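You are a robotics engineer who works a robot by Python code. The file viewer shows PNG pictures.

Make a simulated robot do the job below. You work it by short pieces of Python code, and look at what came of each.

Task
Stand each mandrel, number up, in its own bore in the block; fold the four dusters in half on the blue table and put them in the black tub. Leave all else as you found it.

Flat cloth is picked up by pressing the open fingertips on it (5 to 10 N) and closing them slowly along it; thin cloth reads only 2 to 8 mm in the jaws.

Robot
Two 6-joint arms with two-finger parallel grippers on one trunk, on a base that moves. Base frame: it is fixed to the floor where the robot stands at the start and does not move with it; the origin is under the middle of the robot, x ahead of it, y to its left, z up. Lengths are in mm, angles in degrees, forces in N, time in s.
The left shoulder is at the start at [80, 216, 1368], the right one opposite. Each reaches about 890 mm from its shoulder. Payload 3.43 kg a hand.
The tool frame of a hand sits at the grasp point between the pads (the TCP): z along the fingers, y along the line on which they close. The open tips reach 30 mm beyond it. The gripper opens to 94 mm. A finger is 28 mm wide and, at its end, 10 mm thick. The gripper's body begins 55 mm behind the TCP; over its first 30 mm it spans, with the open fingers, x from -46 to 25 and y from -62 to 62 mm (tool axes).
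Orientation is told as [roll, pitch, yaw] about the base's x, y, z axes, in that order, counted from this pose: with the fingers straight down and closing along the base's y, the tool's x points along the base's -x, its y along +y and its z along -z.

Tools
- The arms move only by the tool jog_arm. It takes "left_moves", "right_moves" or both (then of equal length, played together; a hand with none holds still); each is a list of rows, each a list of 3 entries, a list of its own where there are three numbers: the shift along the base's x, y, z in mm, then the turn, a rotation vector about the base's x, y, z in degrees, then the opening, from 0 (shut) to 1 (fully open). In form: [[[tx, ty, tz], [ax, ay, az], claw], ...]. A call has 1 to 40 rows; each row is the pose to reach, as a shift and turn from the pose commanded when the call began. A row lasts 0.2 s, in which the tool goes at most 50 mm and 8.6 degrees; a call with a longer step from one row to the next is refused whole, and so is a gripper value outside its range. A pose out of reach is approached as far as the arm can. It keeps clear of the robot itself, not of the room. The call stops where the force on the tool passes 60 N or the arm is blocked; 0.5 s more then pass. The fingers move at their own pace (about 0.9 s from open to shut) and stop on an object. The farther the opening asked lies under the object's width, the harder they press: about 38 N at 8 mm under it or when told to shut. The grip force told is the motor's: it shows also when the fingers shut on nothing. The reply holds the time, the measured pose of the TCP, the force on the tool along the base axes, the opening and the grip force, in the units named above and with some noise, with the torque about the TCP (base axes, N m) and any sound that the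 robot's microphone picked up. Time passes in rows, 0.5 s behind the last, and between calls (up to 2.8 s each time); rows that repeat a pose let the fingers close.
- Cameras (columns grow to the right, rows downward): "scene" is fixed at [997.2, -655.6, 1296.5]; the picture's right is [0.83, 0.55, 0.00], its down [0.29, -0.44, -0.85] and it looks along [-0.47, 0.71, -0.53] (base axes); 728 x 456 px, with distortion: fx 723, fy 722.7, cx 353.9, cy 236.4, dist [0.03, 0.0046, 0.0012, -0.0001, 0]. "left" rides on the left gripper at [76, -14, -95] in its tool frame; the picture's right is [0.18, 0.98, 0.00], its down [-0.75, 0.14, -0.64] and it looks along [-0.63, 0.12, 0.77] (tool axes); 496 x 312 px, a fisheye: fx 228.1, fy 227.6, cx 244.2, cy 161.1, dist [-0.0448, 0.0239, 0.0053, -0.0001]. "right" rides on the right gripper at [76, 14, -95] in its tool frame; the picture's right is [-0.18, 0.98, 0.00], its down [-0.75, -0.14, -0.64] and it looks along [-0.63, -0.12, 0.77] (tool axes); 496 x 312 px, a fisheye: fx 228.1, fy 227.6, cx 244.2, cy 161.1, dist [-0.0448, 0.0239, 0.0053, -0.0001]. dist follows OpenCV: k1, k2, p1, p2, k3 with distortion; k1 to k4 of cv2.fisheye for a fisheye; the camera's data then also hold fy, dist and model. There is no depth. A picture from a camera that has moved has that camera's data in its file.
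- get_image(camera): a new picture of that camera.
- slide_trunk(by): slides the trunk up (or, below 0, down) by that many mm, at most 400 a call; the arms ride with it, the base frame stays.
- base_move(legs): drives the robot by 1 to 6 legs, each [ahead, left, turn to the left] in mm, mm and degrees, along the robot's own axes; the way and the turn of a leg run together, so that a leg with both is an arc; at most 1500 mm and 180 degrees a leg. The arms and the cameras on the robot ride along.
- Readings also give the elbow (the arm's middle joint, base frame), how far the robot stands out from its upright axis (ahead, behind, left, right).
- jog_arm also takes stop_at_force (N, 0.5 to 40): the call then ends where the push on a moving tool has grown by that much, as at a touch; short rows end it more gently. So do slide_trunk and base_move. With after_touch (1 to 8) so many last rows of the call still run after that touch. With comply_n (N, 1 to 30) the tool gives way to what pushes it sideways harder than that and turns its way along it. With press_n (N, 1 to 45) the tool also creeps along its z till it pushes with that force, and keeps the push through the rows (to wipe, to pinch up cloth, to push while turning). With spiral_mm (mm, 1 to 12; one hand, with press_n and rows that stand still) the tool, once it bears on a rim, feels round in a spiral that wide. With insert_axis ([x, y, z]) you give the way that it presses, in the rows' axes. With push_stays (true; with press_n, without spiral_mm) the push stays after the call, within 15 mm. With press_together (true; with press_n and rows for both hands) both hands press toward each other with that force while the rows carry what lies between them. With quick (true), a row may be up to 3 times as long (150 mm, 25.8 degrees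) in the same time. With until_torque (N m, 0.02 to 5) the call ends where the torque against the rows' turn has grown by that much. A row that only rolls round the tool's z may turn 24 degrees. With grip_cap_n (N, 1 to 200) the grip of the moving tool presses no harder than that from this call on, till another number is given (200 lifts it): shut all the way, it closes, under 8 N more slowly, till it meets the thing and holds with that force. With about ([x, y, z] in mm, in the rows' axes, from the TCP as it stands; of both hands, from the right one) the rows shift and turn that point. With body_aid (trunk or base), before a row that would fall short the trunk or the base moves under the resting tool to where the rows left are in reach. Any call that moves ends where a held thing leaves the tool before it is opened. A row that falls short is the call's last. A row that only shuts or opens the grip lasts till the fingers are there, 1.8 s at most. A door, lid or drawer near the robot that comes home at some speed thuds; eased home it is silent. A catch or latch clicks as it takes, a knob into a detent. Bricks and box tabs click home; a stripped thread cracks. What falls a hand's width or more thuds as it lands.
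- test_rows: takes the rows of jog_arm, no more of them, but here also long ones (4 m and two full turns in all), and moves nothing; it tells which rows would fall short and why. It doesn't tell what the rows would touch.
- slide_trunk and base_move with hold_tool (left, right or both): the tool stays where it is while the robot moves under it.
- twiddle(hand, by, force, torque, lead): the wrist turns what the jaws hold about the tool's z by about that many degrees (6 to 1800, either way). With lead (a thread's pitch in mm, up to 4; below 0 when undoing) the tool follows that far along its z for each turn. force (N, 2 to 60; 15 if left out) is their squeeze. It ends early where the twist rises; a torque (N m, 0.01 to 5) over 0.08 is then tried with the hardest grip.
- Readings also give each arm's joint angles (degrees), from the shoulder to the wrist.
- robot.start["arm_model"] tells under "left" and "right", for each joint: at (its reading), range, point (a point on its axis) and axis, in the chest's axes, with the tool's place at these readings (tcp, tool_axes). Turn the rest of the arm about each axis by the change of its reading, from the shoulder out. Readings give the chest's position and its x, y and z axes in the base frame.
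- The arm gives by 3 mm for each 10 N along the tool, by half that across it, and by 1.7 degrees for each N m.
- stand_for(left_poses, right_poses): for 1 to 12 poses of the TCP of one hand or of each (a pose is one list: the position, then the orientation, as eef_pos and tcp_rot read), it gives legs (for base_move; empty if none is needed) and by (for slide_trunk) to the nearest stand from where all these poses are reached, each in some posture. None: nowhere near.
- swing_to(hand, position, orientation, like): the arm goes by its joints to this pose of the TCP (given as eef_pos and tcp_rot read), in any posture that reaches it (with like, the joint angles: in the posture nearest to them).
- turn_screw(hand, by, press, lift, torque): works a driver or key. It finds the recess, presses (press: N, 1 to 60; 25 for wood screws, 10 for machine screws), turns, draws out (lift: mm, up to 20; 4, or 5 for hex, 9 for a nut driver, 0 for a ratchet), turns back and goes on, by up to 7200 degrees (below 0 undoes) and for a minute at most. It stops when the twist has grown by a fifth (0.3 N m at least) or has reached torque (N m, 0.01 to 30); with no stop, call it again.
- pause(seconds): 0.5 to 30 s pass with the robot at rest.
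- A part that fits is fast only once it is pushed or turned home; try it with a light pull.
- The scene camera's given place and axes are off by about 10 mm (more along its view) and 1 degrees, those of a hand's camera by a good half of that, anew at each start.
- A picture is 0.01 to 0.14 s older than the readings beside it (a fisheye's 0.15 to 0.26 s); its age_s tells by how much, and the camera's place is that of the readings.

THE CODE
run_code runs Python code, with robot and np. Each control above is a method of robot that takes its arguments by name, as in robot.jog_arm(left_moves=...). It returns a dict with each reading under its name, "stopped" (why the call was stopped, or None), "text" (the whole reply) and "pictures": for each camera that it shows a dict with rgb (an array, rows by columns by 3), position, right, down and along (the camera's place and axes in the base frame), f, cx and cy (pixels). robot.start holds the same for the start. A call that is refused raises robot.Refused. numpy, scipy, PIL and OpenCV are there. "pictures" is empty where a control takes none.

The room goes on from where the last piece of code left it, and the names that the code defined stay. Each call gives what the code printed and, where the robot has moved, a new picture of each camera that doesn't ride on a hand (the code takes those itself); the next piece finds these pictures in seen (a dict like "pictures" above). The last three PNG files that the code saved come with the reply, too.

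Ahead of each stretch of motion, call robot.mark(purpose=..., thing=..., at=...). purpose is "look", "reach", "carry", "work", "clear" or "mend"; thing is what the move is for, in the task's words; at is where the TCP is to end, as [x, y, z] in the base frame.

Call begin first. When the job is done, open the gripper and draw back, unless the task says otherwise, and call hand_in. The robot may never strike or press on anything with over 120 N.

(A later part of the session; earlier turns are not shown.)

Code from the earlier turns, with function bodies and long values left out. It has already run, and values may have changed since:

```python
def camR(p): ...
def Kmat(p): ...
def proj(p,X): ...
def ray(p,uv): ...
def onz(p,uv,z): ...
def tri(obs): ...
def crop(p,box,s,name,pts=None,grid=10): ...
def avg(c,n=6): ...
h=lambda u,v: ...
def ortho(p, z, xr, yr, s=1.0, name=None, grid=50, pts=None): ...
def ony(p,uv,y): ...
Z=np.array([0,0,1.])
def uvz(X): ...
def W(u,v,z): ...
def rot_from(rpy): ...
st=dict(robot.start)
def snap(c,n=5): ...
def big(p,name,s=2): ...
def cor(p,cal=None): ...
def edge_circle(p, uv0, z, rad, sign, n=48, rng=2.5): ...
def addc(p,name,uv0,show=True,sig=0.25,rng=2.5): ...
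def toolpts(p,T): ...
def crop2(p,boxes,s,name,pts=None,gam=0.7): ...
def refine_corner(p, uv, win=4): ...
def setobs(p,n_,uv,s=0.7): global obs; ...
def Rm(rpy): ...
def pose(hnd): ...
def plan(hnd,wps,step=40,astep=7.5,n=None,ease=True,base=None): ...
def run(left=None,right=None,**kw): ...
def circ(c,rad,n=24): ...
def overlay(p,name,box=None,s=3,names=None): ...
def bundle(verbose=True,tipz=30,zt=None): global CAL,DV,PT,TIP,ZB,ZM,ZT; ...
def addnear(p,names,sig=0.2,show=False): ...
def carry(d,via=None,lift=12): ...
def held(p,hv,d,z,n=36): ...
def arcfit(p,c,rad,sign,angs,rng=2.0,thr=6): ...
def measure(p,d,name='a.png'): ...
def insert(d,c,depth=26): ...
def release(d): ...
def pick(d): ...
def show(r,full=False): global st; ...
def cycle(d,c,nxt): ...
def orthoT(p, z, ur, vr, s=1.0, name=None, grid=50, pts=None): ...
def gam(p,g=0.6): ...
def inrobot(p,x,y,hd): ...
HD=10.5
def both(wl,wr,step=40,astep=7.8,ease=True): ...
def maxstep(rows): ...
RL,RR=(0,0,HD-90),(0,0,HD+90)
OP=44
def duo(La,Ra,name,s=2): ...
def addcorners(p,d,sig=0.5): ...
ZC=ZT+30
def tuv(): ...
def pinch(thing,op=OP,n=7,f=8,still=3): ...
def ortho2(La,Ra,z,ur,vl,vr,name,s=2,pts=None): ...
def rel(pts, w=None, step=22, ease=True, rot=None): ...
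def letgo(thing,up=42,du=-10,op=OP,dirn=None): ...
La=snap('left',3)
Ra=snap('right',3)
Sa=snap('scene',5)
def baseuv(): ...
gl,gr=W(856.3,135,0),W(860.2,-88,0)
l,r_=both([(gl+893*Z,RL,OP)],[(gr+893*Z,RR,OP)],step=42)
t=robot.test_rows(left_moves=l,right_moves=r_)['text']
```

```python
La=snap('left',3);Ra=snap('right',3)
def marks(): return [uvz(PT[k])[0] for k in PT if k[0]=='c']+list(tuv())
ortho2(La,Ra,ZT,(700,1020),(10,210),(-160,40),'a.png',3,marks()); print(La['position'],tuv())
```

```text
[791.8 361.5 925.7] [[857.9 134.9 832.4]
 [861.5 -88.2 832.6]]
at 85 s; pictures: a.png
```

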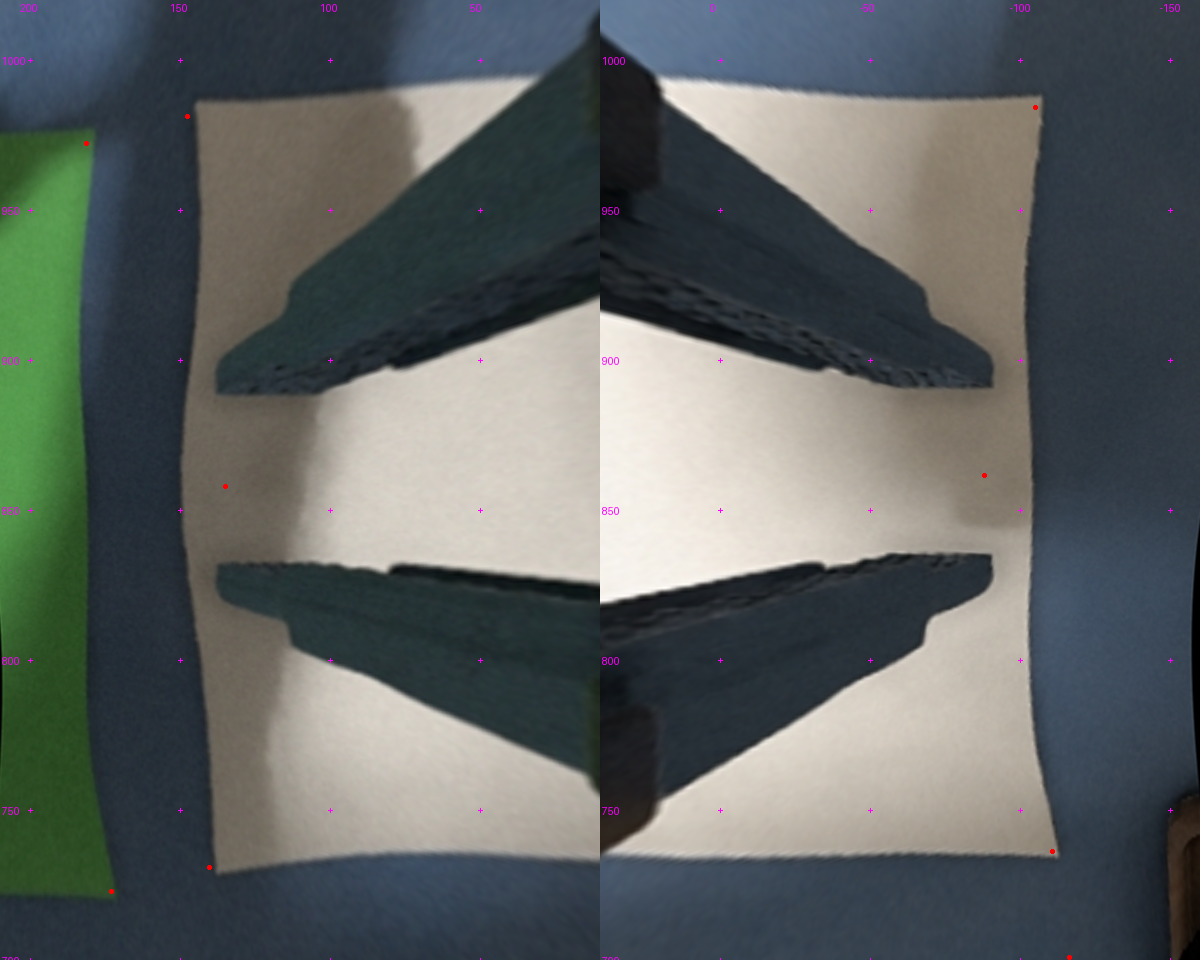

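```python
l,r_=both([(W(857.8,131,815),RL,OP)],[(W(861.3,-88,815),RR,OP)],step=10)
r=run(l,r_)
r=pinch('white duster')
La=snap('left',3);Ra=snap('right',3);ortho2(La,Ra,ZT+2,(700,1020),(10,210),(-160,40),'a.png',3,marks())
```

```text
left [820.1 285.3 814.5] [  0.1  -0.3 -79.2] F [ 1.   0.2 -0.2] w 44.4 g 0.0 q [-10.6, 39.0, 0.0, 43.2, 0.2, -82.0, -79.1]
right [863.3  70.4 814.5] [  0.2   0.1 100.9] F [ 0.7 -1.5  0.5] w 44.4 g 0.0 q [-10.8, 40.4, 0.0, 40.5, 0.0, -81.1, -79.5]
  t 85.9 stopped None chest [213.9, 60.6, 1357.9]
left [819.5 284.4 811.2] [  0.2  -0.1 -79.3] F [-0.9 -0.8  6.2] w 2.4 g 35.3 q [-10.7, 39.7, 0.0, 41.0, 0.1, -80.6, -79.1]
right [862.9  71.  811.7] [ -0.1   0.1 100.8] F [ 0.2 -3.2  9.4] w 2.4 g 37.4 q [-10.9, 41.2, 0.0, 38.4, -0.1, -79.6, -79.4]
  t 89.7 stopped None chest [211.2, 60.0, 1357.9]
{'left_mean force': [-1.57, -0.39, 7.02], 'right_mean force': [-0.07, -2.6, 7.14]}
[[857.6 130.3 811.2]
 [861.4 -87.4 811.7]]
at 90 s; pictures: scene, a.png
```

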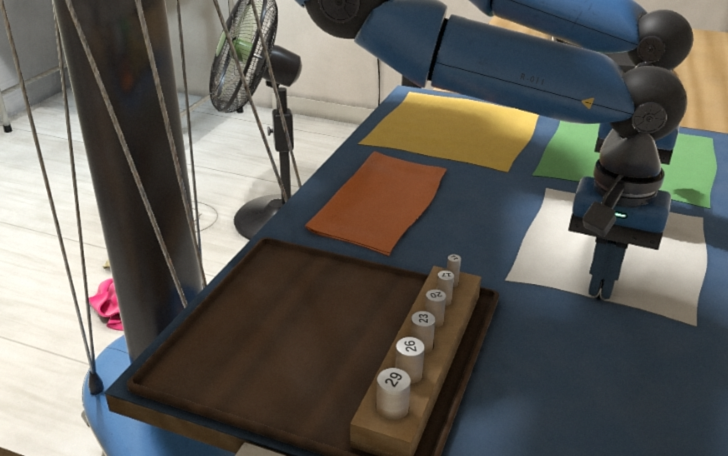

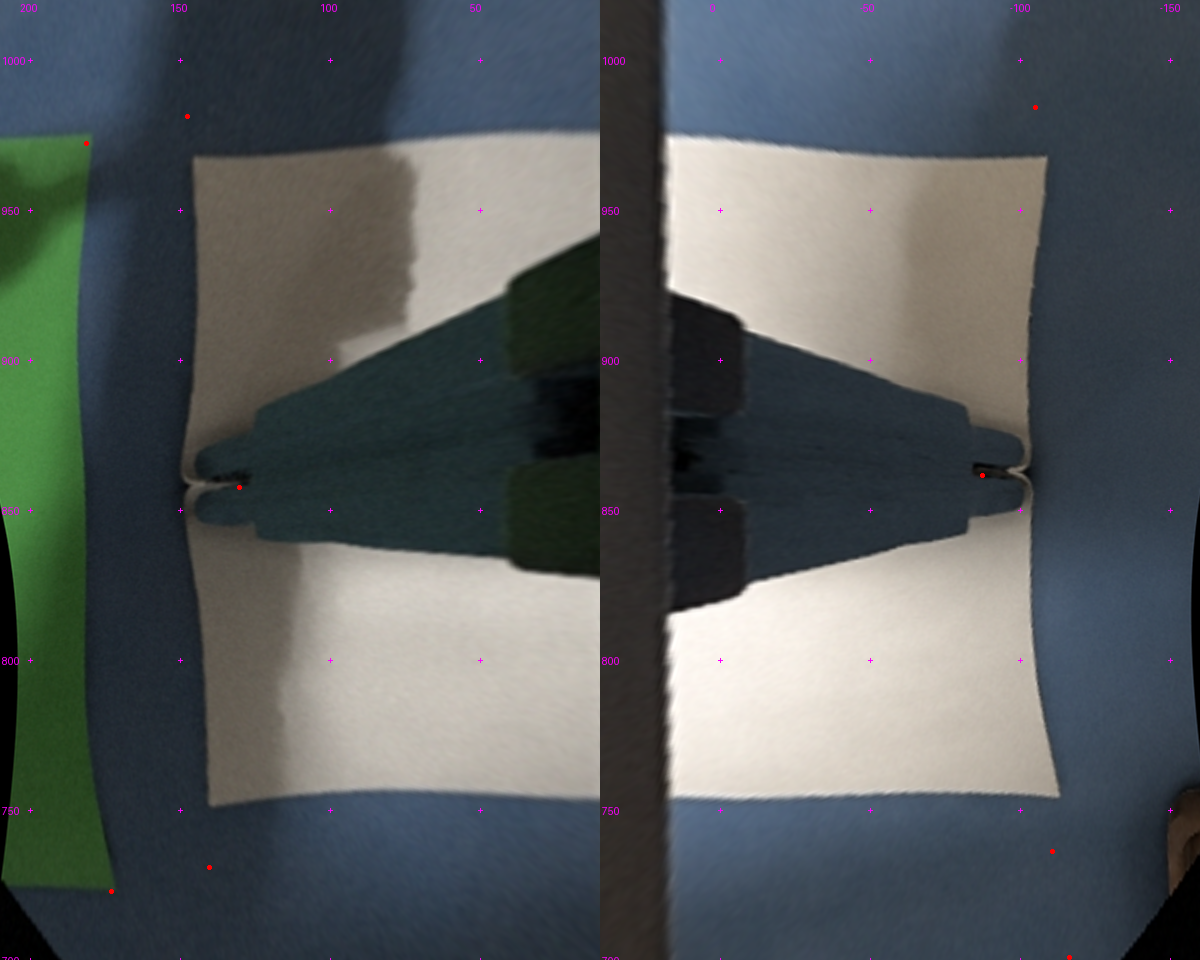

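```python
def lift(thing,du=0,h=122):
    l,r_=rel([(0,0,40),(du,0,h)],step=18)
    t=robot.test_rows(left_moves=l,right_moves=r_)['text']; assert t.startswith('every'),t
    robot.mark(purpose='work',thing=thing,at=(pose('right')[0]+W(du,0,h)).tolist())
    r=run(l,r_); print(tuv()); return r
def lay(thing,zend=817,purpose='work'):
    h=tuv()[:,2].mean()-zend; k=h-114
    l,r_=rel([(-8,0,-10-k),(-33,0,-32-k),(-80,0,-75-k),(-128,0,-h)],step=16)
    t=robot.test_rows(left_moves=l,right_moves=r_)['text']; assert t.startswith('every'),t
    robot.mark(purpose=purpose,thing=thing,at=(pose('right')[0]+W(-128,0,-h)).tolist())
    r=run(l,r_); print(tuv()); return r
r=lift('white duster')
Sa=snap('scene',2); crop(Sa,(480,60,728,340),3,'a.png')
La=snap('left',2);Ra=snap('right',2);duo(La,Ra,'b.png',1.6)
if min(r['left_gripper_width'],r['right_gripper_width'])>1.2: r=lay('white duster')
```

```text
left [819.7 284.9 928.6] [  0.   -0.1 -79.3] F [-0.2 -1.6 -0.1] w 2.4 g 35.3 q [-10.7, 37.4, 0.0, 66.6, 0.1, -104.0, -79.1]
right [863.1  70.8 928.9] [  0.    0.1 100.8] F [ 0.5 -1.3 -0.3] w 2.4 g 37.7 q [-10.8, 38.2, 0.0, 65.3, -0.1, -103.5, -79.4]
  t 91.9 stopped None chest [213.6, 60.6, 1357.9]
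[[857.9 130.8 928.6]
 [861.5 -87.7 928.9]]
left [693.6 261.8 816.6] [  0.2  -0.1 -79.3] F [ 2.  -1.7  0.7] w 2.4 g 35.3 q [-13.8, 13.6, 0.0, 84.3, 0.1, -97.7, -76.0]
right [736.8  47.2 817.6] [ -0.1   0.1 100.8] F [ 0.8 -0.3  0.6] w 2.4 g 37.7 q [-13.9, 14.3, 0.0, 83.6, -0.1, -97.8, -76.3]
  t 96.8 stopped None chest [213.4, 60.5, 1357.9]
[[729.7 131.  816.6]
 [733.1 -87.9 817.6]]
at 97 s; pictures: scene, a.png, b.png
```

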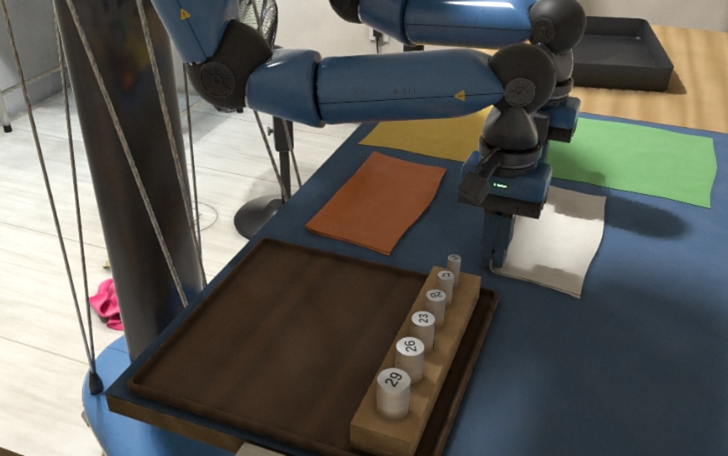

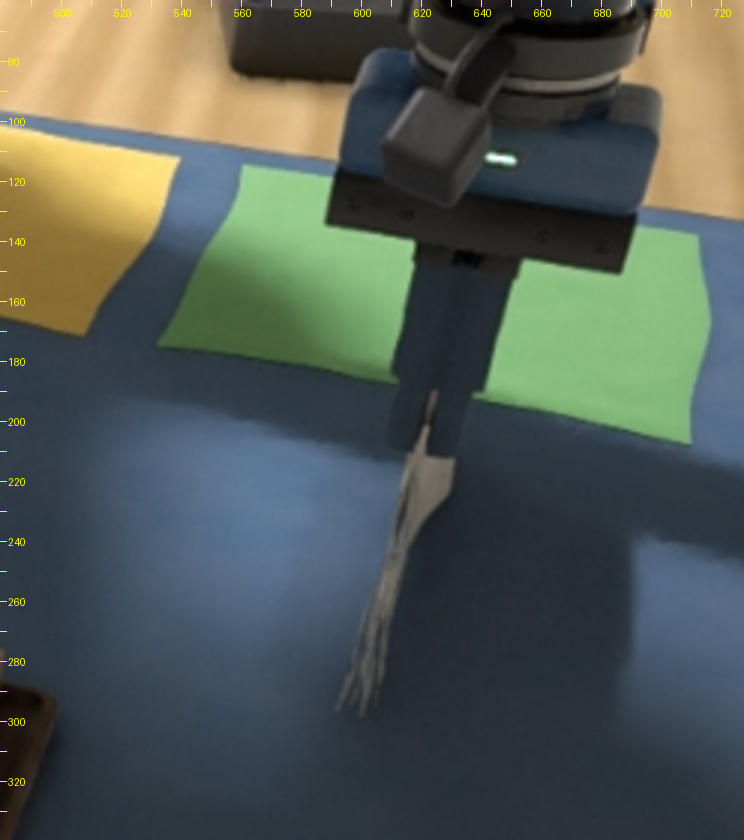

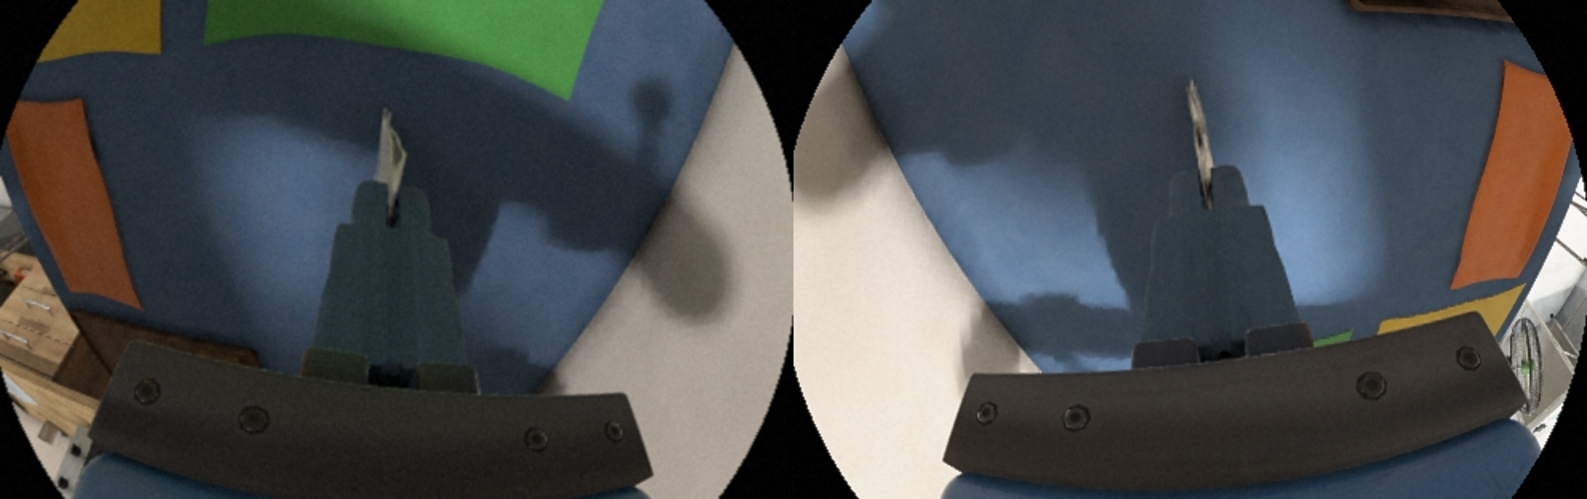

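```python
r=letgo('white duster')
```

```text
left [683.8 259.9 858.9] [  0.2  -0.1 -79.3] F [-0.5  0.   0.1] w 44.4 g 0.1 q [-14.1, 12.7, 0.0, 93.3, 0.1, -105.7, -75.7]
right [726.9  45.4 859. ] [ -0.1   0.1 100.8] F [-0.9 -2.7 -1.5] w 44.4 g 0.3 q [-14.3, 13.3, 0.0, 92.4, -0.1, -105.6, -76.1]
  t 98.9 stopped None chest [213.5, 60.5, 1357.8]
[[719.7 130.9 858.9]
 [723.  -87.8 859. ]]
at 99 s; pictures: scene
```

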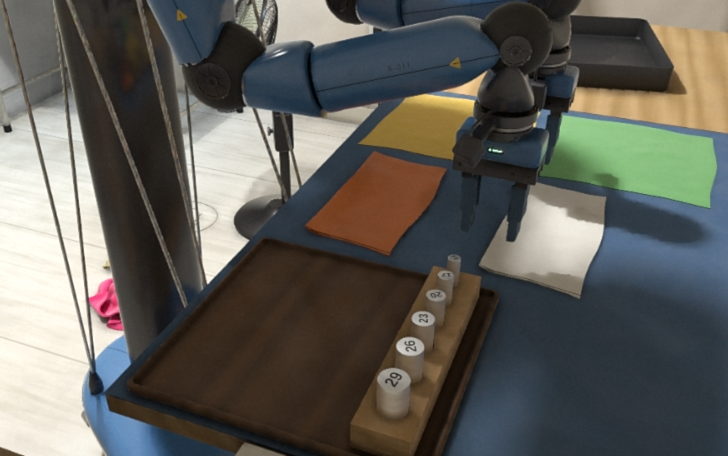

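```python
La=snap('left',3);Ra=snap('right',3); LW,RW=La,Ra
ortho2(La,Ra,ZT+4,(660,900),(-20,200),(-160,60),'a.png',3)
Sa=snap('scene',5); crop(Sa,(450,160,660,320),5,'b.png')
```

```text
at 99 s; pictures: a.png, b.png
```

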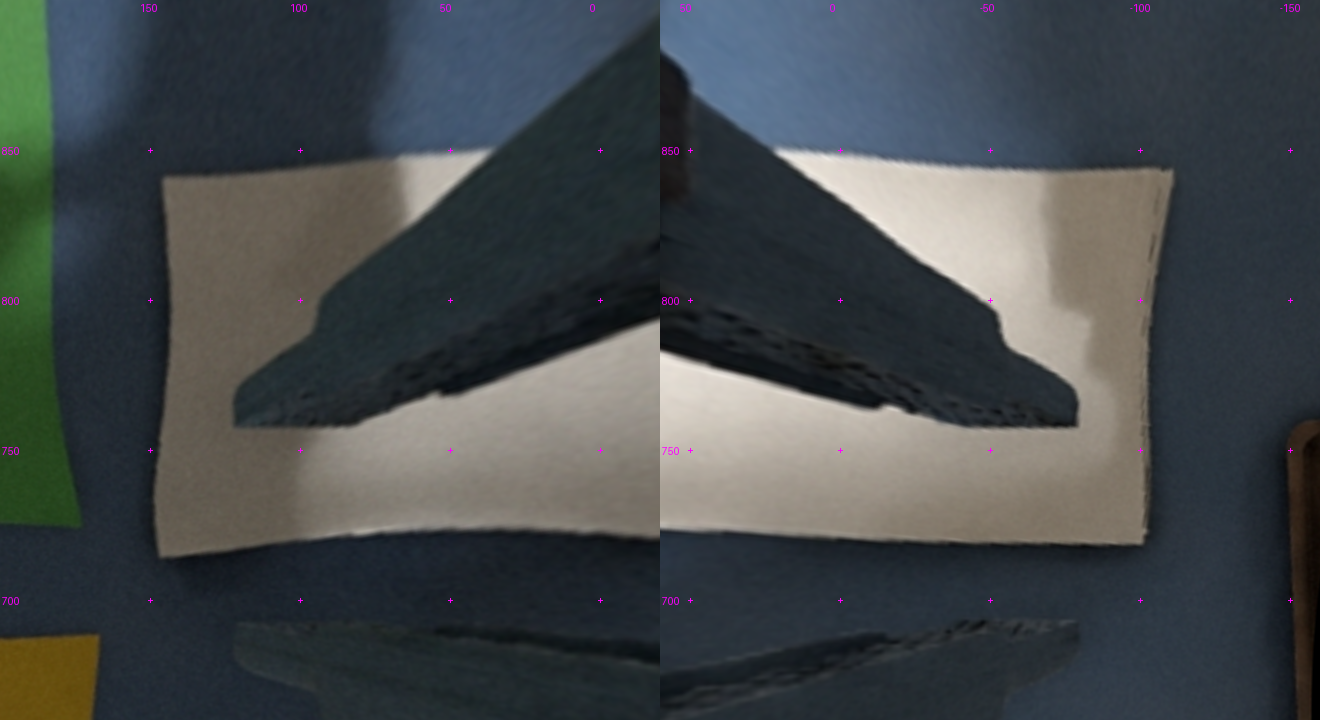

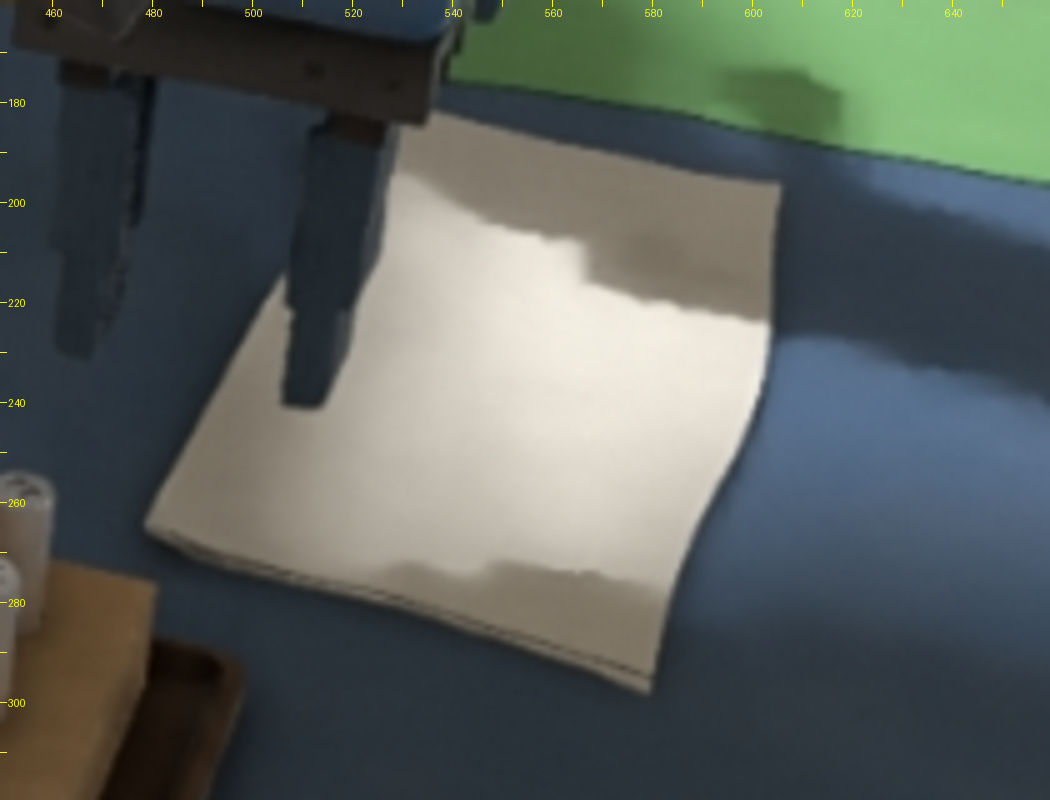

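```python
def goto(u,v,hd=HD):
    b=baseuv(); d=W(u-b[0],v-b[1],0); a=np.radians(b[2]); R_=np.array([[np.cos(a),np.sin(a)],[-np.sin(a),np.cos(a)]]); e=R_@d[:2]
    dh=hd-b[2]
    if abs(dh)<0.6: dh=0
    else:
        t=np.radians(dh); M=np.array([[np.sin(t),-(1-np.cos(t))],[1-np.cos(t),np.sin(t)]])/t; e=np.linalg.solve(M,e)
    r=robot.base_move(legs=[[float(e[0]),float(e[1]),float(dh)]]); show(r); print('base',baseuv(),'hands',tuv()); return r
gl,gr=W(845.5,419,0),W(848,198,0)
robot.mark(purpose='reach',thing='green duster',at=(gr+ZC*Z).tolist())
r=goto(210,308)
```

```text
left [621.5 533.6 858.2] [  0.1  -0.2 -79.5] F [ 0.5 -0.8  0.5] w 44.4 g 0.0 q [-14.1, 12.7, 0.0, 93.2, 0.1, -105.7, -75.7]
right [664.1 319.  858.8] [  0.    0.1 100.6] F [ 0.4 -1.2  0.1] w 44.4 g 0.1 q [-14.3, 13.3, 0.0, 92.3, -0.1, -105.6, -76.1]
  t 101.5 stopped None chest [150.5, 336.4, 1357.9]
base [208.8 302.8  10.2] hands [[708.3 411.4 858.2]
 [711.1 192.6 858.8]]
at 101 s; pictures: scene
```

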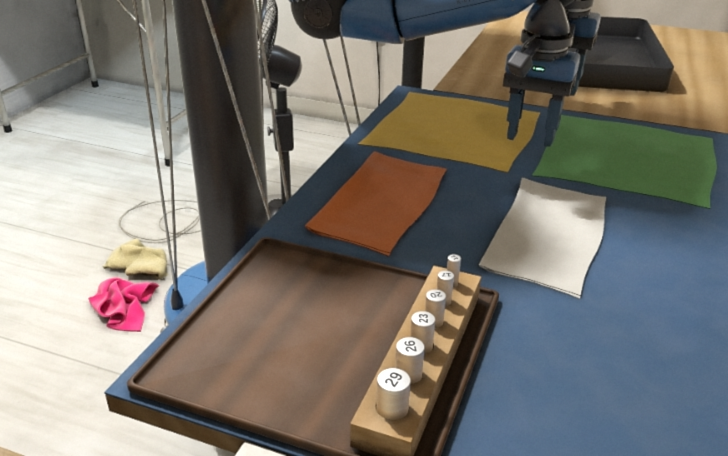

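```python
assert not st['stopped']
l,r_=both([(gl+832*Z,RL,OP)],[(gr+832*Z,RR,OP)],step=36)
t=robot.test_rows(left_moves=l,right_moves=r_)['text']; print(t)
if t.startswith('every'): run(l,r_); print(tuv())
```

```text
every row is in reach
left [754.5 564.6 832.3] [  0.1  -0.1 -79.5] F [-0.4 -0.2  0.6] w 44.4 g 0.1 q [-9.9, 37.2, 0.0, 49.6, 0.1, -86.7, -79.9]
right [797.4 347.6 832.1] [ -0.1   0.1 100.6] F [ 0.2 -2.  -0.6] w 44.4 g 0.0 q [-11.4, 38.9, 0.0, 46.5, -0.1, -85.4, -78.9]
  t 103.0 stopped None chest [150.0, 334.7, 1357.9]
[[844.8 417.6 832.3]
 [847.4 196.5 832.1]]
at 103 s; pictures: scene
```

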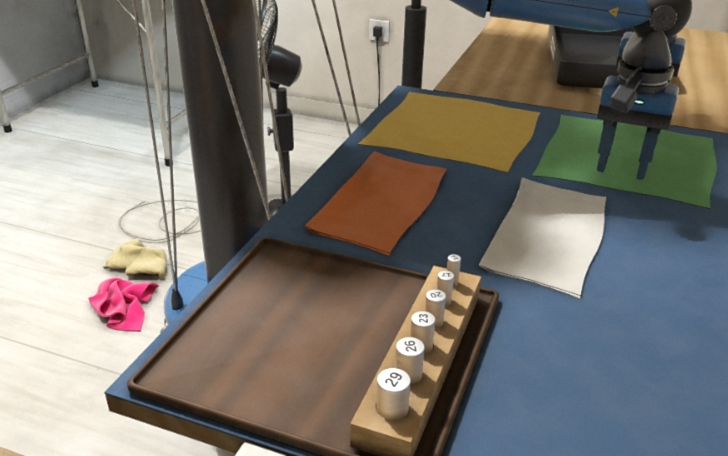

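```python
La=snap('left',3);Ra=snap('right',3)
ortho2(La,Ra,ZT+2,(690,1010),(290,490),(130,330),'a.png',3,marks())
```

```text
at 103 s; pictures: a.png
```

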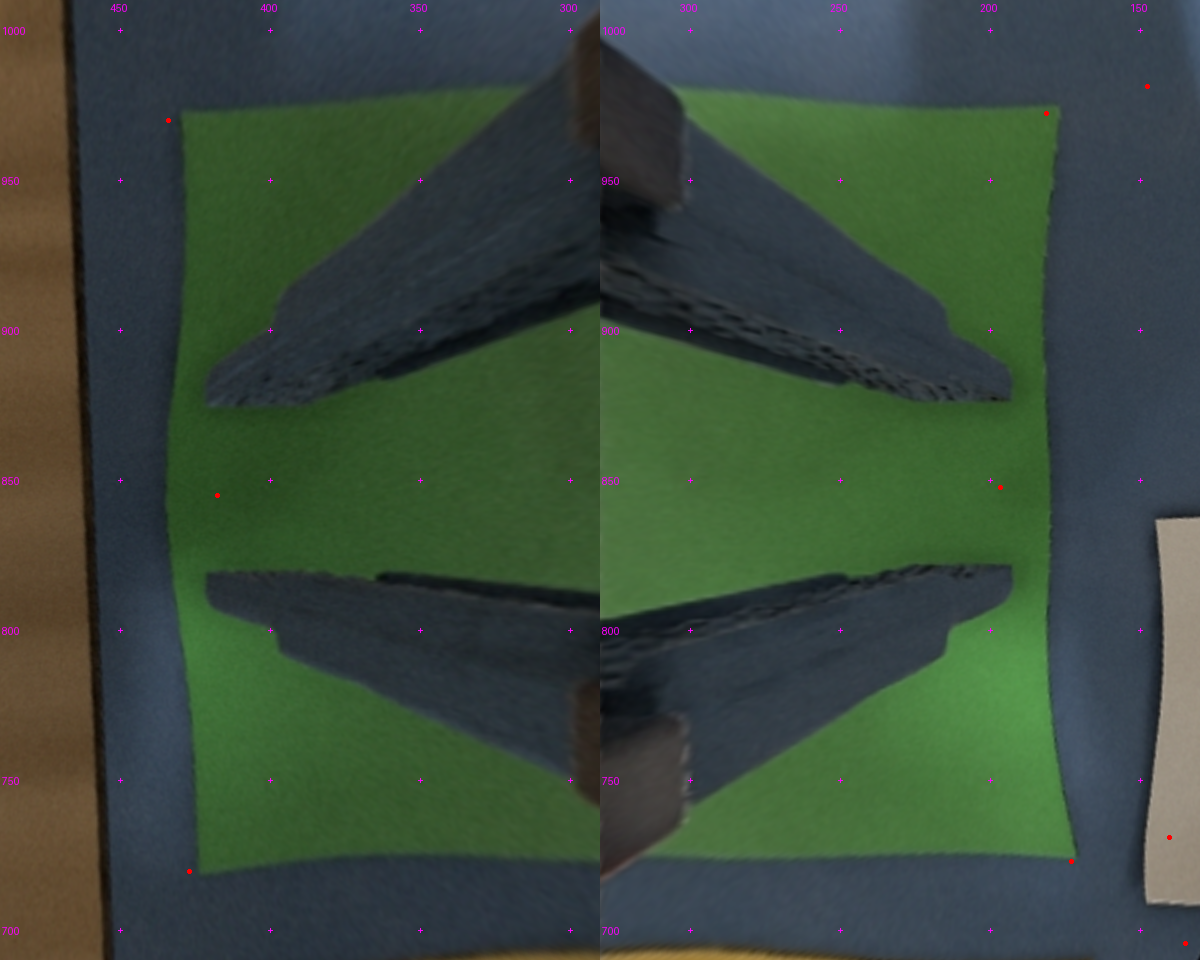

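```python
l,r_=both([(W(845.8,416,814.5),RL,OP)],[(W(849.3,196.5,814.5),RR,OP)],step=10)
r=run(l,r_)
r=pinch('green duster')
La=snap('left',3);Ra=snap('right',3);ortho2(La,Ra,ZT+2,(690,1010),(290,490),(130,330),'a.png',2.5,marks())
```

```text
left [756.3 564.  814.2] [  0.    0.3 -79.5] F [ 0.4 -0.2  0.8] w 44.4 g 0.0 q [-10.2, 38.9, 0.0, 43.3, -0.3, -82.3, -79.6]
right [799.1 348.5 813.8] [  0.    0.1 100.6] F [ 0.4 -2.  -0.1] w 44.4 g 0.0 q [-11.4, 40.7, 0.0, 40.0, -0.1, -80.6, -78.9]
  t 104.2 stopped None chest [150.7, 335.1, 1357.9]
left [756.4 563.5 811.4] [  0.    0.3 -79.6] F [-0.5  0.   3.2] w 24.8 g 0.3 q [-10.2, 39.3, 0.0, 42.0, -0.3, -81.4, -79.6]
right [800.  348.8 811.9] [ -0.1  -0.2 100.5] F [-0.6 -1.5  1.9] w 24.0 g 0.4 q [-11.3, 41.3, 0.0, 38.3, 0.2, -79.6, -78.9]
  t 106.7 stopped stopped in row 6 (right hand): the held thing left the tool; the commanded pose is now the measured one chest [149.8, 334.7, 1357.7]
{'left_mean force': [-0.64, 0.52, 6.27], 'right_mean force': [-1.6, -1.7, 6.39]}
[[846.4 416.2 811.4]
 [850.2 197.2 811.9]]
at 107 s; pictures: scene, a.png
```

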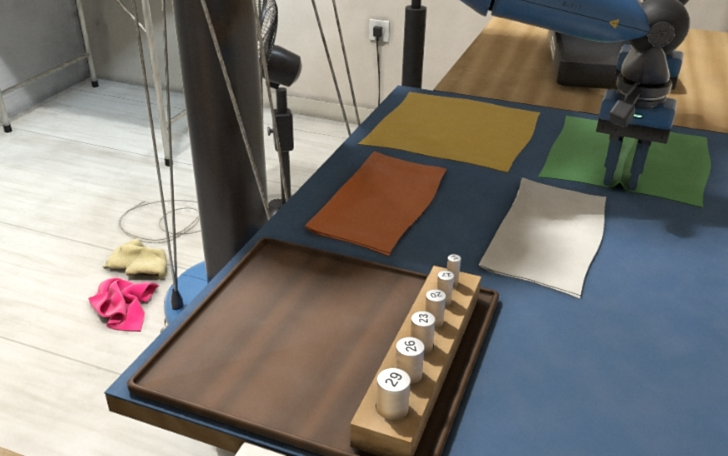

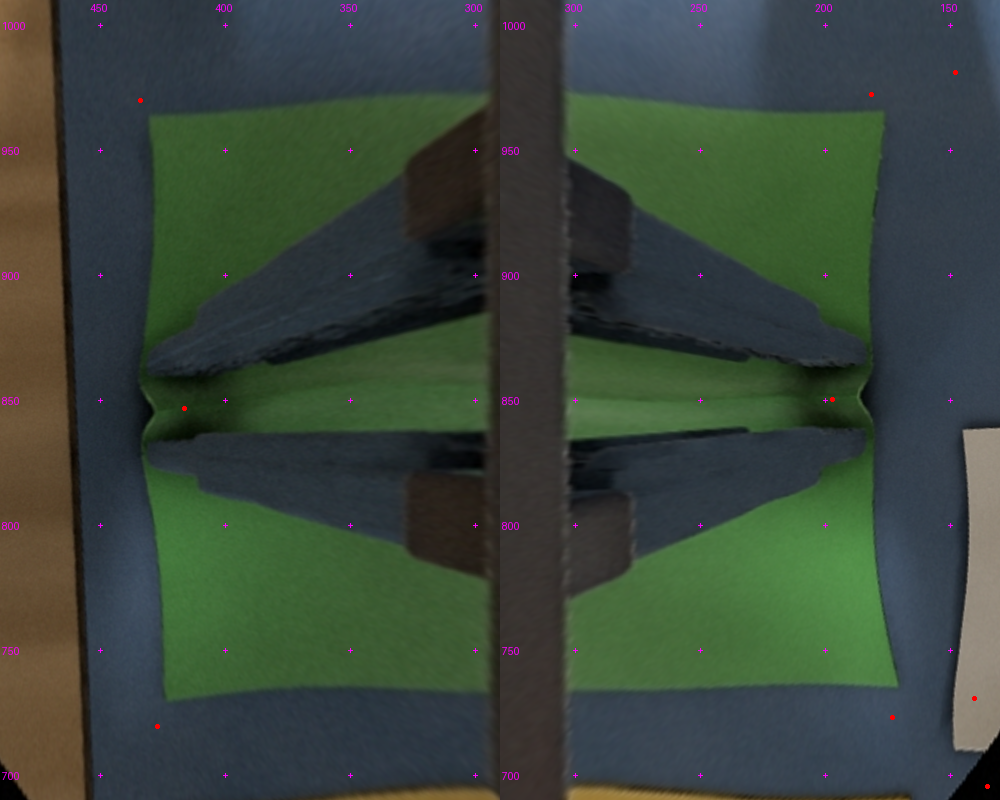

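```python
r=pinch('green duster',op=24.4,n=4,still=2)
La=snap('left',3);Ra=snap('right',3);ortho2(La,Ra,ZT+2,(690,1010),(290,490),(130,330),'a.png',2.5,marks())
```

```text
left [756.8 563.4 811.2] [  0.5   0.3 -79.6] F [-1.6  0.4  8.1] w 2.4 g 36.6 q [-10.2, 39.4, 0.0, 41.5, -0.4, -80.6, -79.6]
right [800.2 349.2 811.6] [ -0.5   0.  100.5] F [-2.5 -3.   8.5] w 2.4 g 37.4 q [-11.4, 41.5, 0.0, 37.7, 0.0, -78.8, -78.8]
  t 108.7 stopped None chest [148.0, 334.6, 1357.9]
{'left_mean force': [-1.81, 0.02, 7.02], 'right_mean force': [-1.38, -2.48, 6.86]}
[[846.8 416.  811.2]
 [850.4 197.5 811.6]]
at 109 s; pictures: scene, a.png
```

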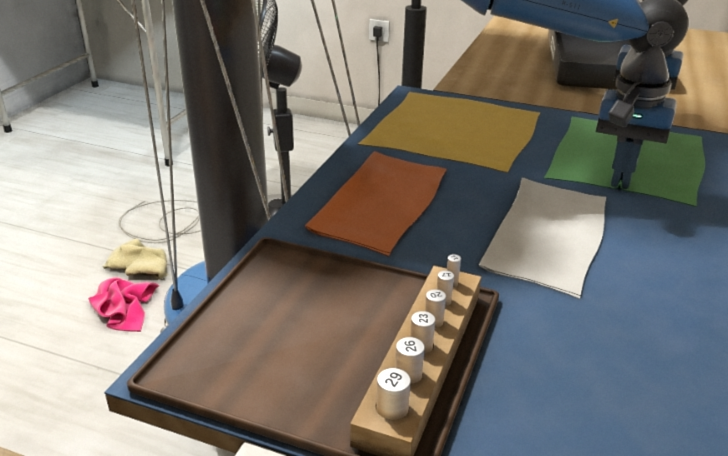

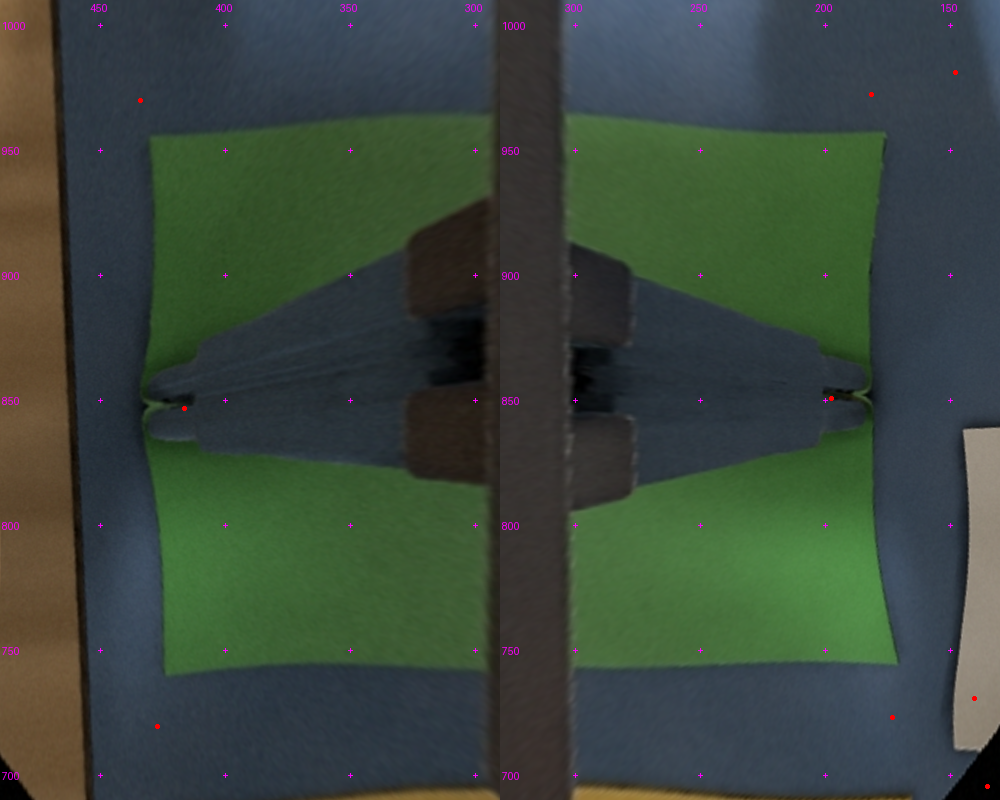

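```python
r=lift('green duster',du=14,h=123)
Sa=snap('scene',2); crop(Sa,(500,20,728,230),3,'a.png')
if not r['stopped'] and min(r['left_gripper_width'],r['right_gripper_width'])>1.2: r=lay('green duster')
La=snap('left',2);Ra=snap('right',2);duo(La,Ra,'b.png',1.6)
```

```text
left [771.3 566.1 930. ] [  0.3   0.3 -79.6] F [-0.7 -1.3 -1.2] w 2.4 g 36.3 q [-10.0, 40.0, 0.0, 62.3, -0.3, -102.0, -80.0]
right [814.4 351.3 930.2] [ -0.4  -0.1 100.5] F [ 0.8 -1.4  0.3] w 2.4 g 37.7 q [-11.1, 41.2, 0.0, 60.1, 0.1, -100.9, -79.1]
  t 110.9 stopped None chest [151.1, 335.2, 1357.8]
[[861.5 416.1 930. ]
 [864.8 197.  930.2]]
left [645.1 543.1 816.5] [  0.4   0.3 -79.6] F [0.3 0.1 1. ] w 2.4 g 36.7 q [-12.8, 15.7, 0.0, 81.3, -0.4, -96.7, -77.1]
right [688.4 328.1 817.4] [ -0.6  -0.1 100.5] F [ 1.5 -1.7  1.1] w 2.4 g 38.1 q [-14.1, 16.8, 0.0, 80.0, 0.0, -96.2, -76.1]
  t 114.8 stopped None chest [150.6, 335.0, 1357.9]
[[733.3 416.4 816.5]
 [736.7 197.2 817.4]]
at 115 s; pictures: scene, a.png, b.png
```

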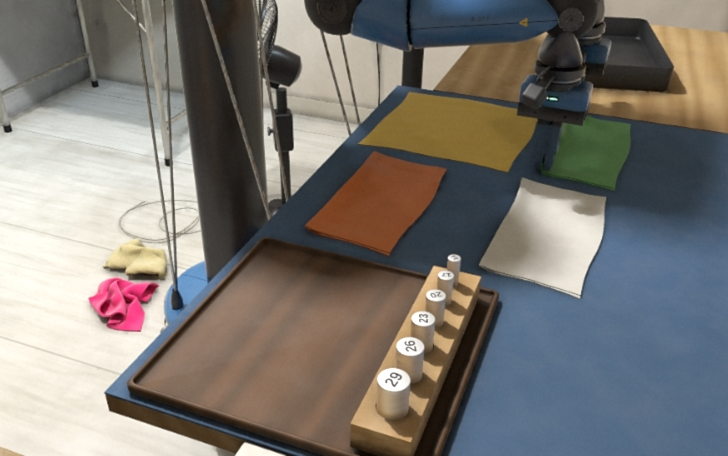

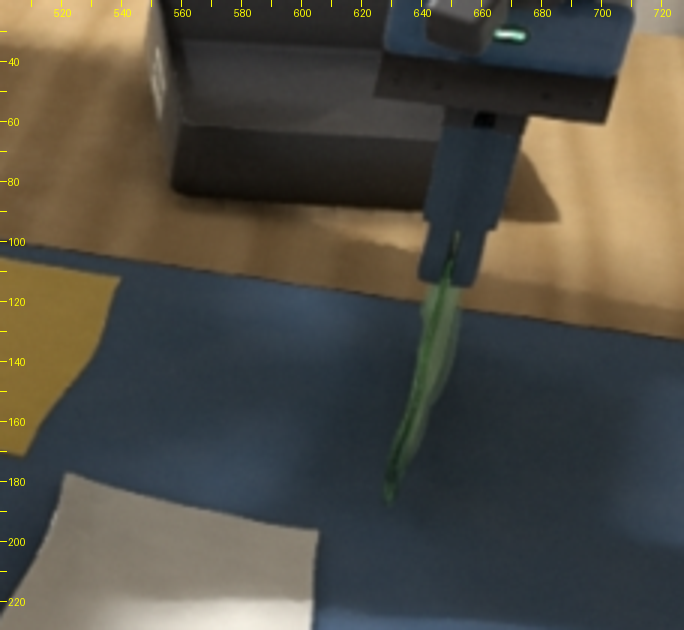

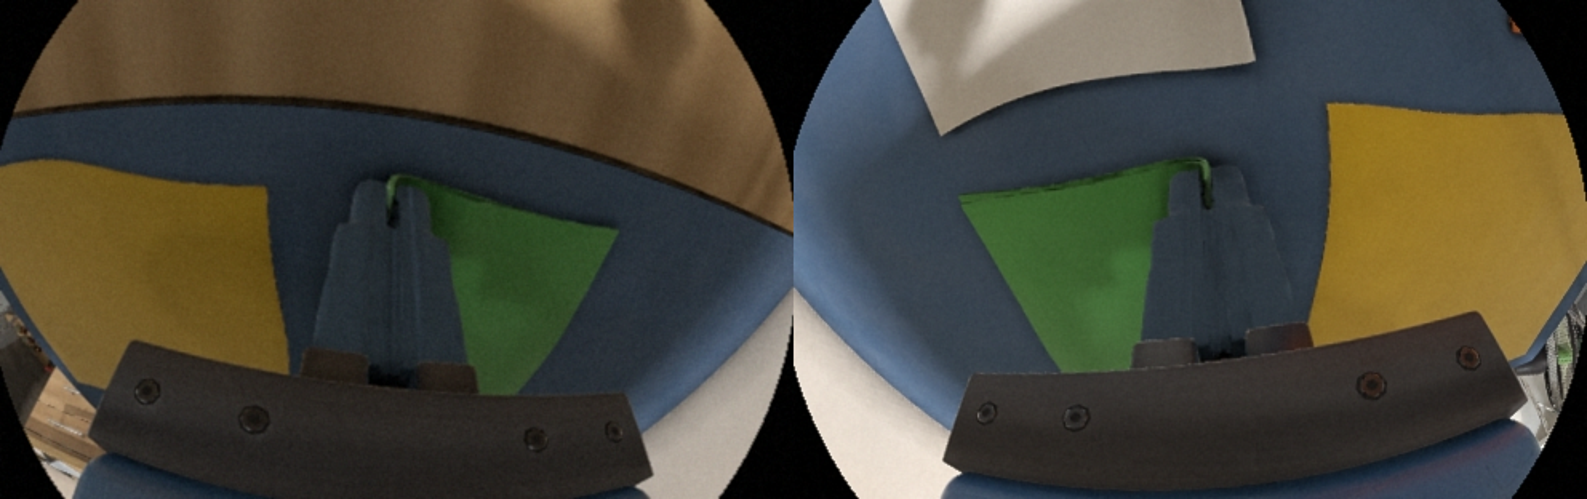

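```python
r=letgo('green duster')
gl,gr=W(560.5,407,0),W(563.5,188,0)
robot.mark(purpose='reach',thing='yellow duster',at=(gr+ZC*Z).tolist())
show(robot.slide_trunk(by=112,hold_tool='both')); print(tuv())
La=snap('left',3);Ra=snap('right',3); LG,RG=La,Ra
ortho2(La,Ra,ZT+4,(660,900),(270,490),(130,350),'a.png',3)
```

```text
left [635.6 541.1 858.3] [ -0.1   0.1 -79.6] F [-0.6  0.2 -1.3] w 44.4 g 0.0 q [-13.0, 15.0, 0.0, 90.0, -0.1, -105.1, -76.9]
right [678.8 326.1 858.4] [ -0.5  -0.1 100.5] F [ 0.8 -0.8 -0.4] w 44.4 g 0.0 q [-14.4, 15.7, 0.0, 88.9, 0.0, -104.2, -75.8]
  t 117.0 stopped None chest [150.7, 335.1, 1357.8]
[[723.6 416.2 858.3]
 [726.9 196.9 858.4]]
left [635.7 541.3 857.7] [ -0.1   0.1 -79.6] F [-0.5  0.3 -1.7] w 44.4 g 0.1 q [-13.0, 15.5, 0.0, 69.4, -0.1, -85.0, -76.9]
right [678.8 326.9 858. ] [ -0.4  -0.1 100.5] F [ 2.5 -2.7 -0.1] w 44.4 g 0.0 q [-14.5, 16.5, 0.0, 68.1, 0.0, -84.1, -75.7]
  t 119.2 stopped None chest [150.9, 335.1, 1467.1]
[[723.7 416.4 857.7]
 [727.  197.7 858. ]]
at 119 s; pictures: scene, a.png
```

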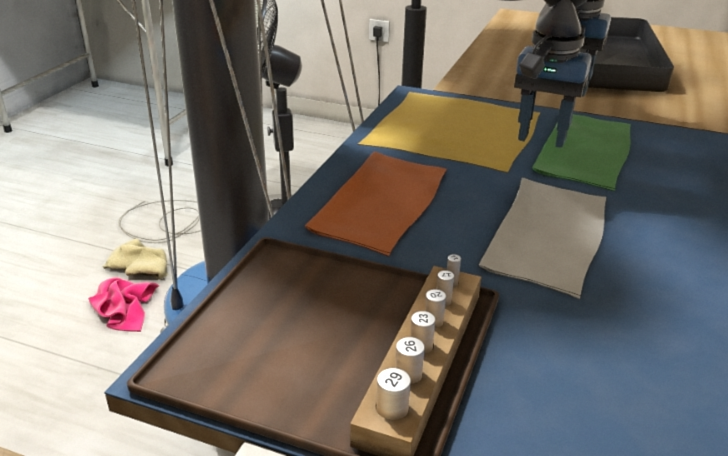

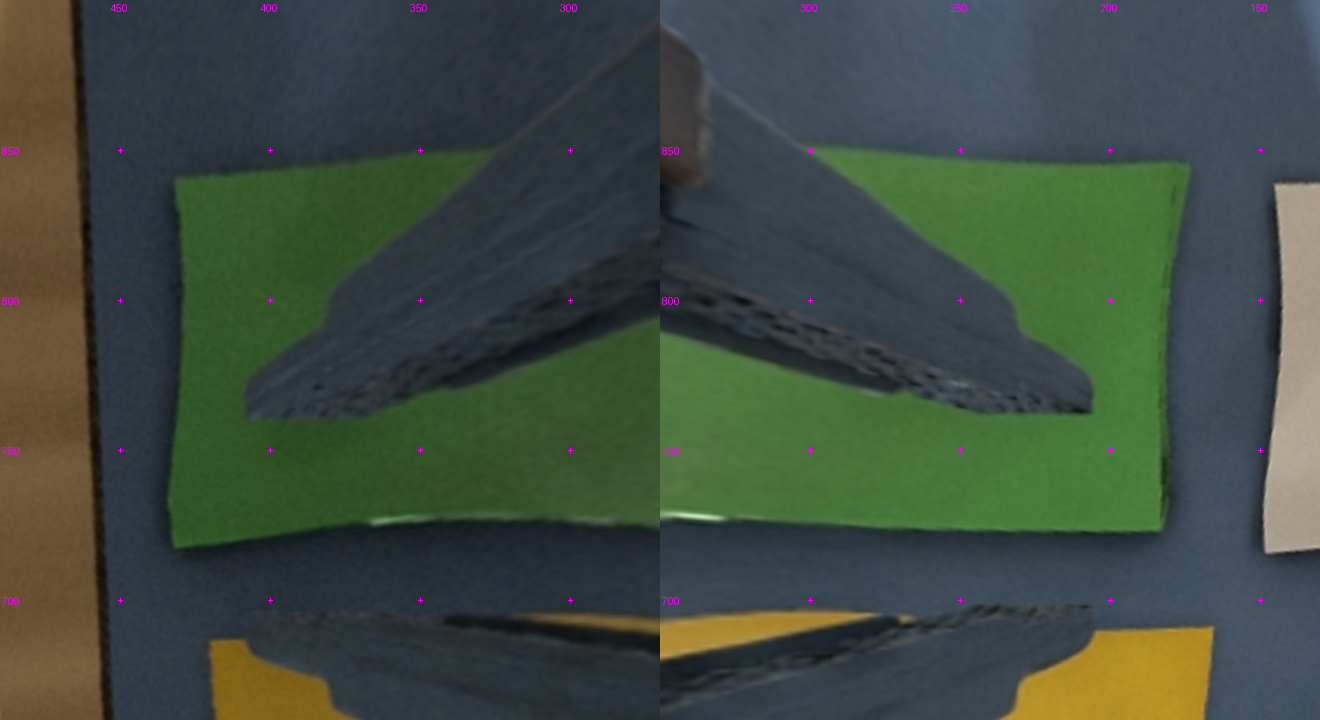

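```python
assert not st['stopped']
l,r_=both([(gl+832*Z,RL,OP)],[(gr+832*Z,RR,OP)],step=36)
t=robot.test_rows(left_moves=l,right_moves=r_)['text']; print(t)
if t.startswith('every'): run(l,r_); print(tuv())
```

```text
every row is in reach
left [476.8 502.8 833.2] [  0.1   0.2 -79.5] F [ 0.7  0.  -0.5] w 44.4 g 0.2 q [-22.1, -9.2, 0.0, 94.1, -0.2, -84.9, -67.8]
right [519.9 287.2 832.5] [  0.    0.1 100.5] F [ 1.7 -2.2 -0.9] w 44.4 g 0.0 q [-20.5, -8.9, 0.0, 93.7, -0.1, -84.8, -69.6]
  t 121.0 stopped None chest [151.1, 335.2, 1467.1]
[[560.4 407.5 833.2]
 [563.5 187.6 832.5]]
at 121 s; pictures: scene
```

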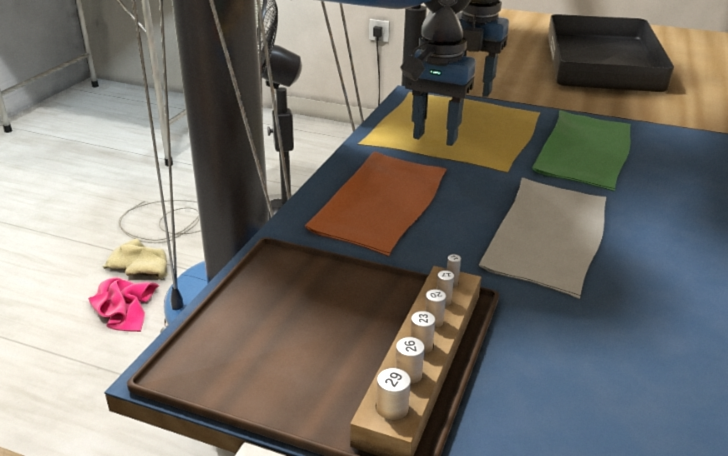

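```python
La=snap('left',3);Ra=snap('right',3)
ortho2(La,Ra,ZT+2,(405,725),(280,480),(120,320),'a.png',3,marks())
```

```text
at 121 s; pictures: a.png
```

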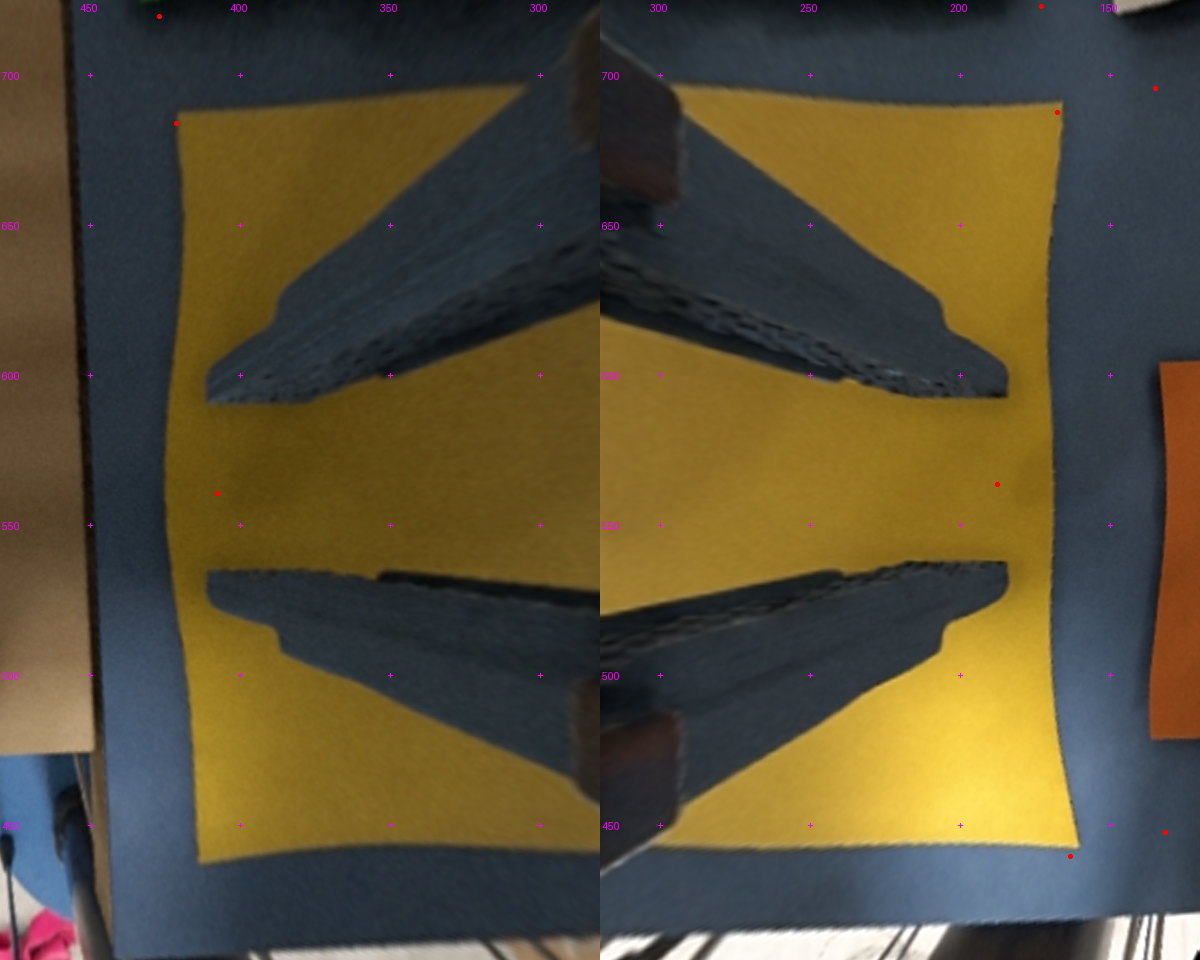

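```python
l,r_=both([(W(562.3,407,814.5),RL,OP)],[(W(566.5,185,814.5),RR,OP)],step=10)
r=run(l,r_)
r=pinch('yellow duster')
La=snap('left',3);Ra=snap('right',3);ortho2(La,Ra,ZT+2,(405,725),(280,480),(120,320),'a.png',2.5,marks())
```

```text
left [478.4 501.7 814.1] [  0.    0.2 -79.6] F [ 0.6 -0.1 -0.7] w 44.4 g 0.1 q [-22.2, -8.1, 0.0, 89.5, -0.2, -81.4, -67.7]
right [523.  284.6 814.2] [  0.2  -0.4 100.5] F [-1.  -2.7 -0.2] w 44.4 g 0.1 q [-19.4, -7.9, 0.0, 89.4, 0.4, -81.5, -70.8]
  t 122.1 stopped None chest [150.5, 334.9, 1467.1]
left [479.  501.8 811.7] [  0.    0.3 -79.6] F [-1.9 -0.4  2. ] w 4.8 g 0.0 q [-22.1, -7.9, 0.0, 88.9, -0.2, -81.2, -67.7]
right [524.3 285.7 811.9] [  0.   -0.1 100.4] F [0.9 0.1 2.5] w 5.6 g 0.5 q [-19.7, -7.7, 0.0, 88.8, 0.1, -81.0, -70.4]
  t 124.8 stopped stopped in row 9 (left hand): the held thing left the tool; the commanded pose is now the measured one chest [150.6, 334.8, 1466.9]
{'left_mean force': [-1.31, -0.22, 6.83], 'right_mean force': [-1.05, -2.5, 6.77]}
[[562.4 406.1 811.7]
 [567.6 185.4 811.9]]
at 125 s; pictures: scene, a.png
```

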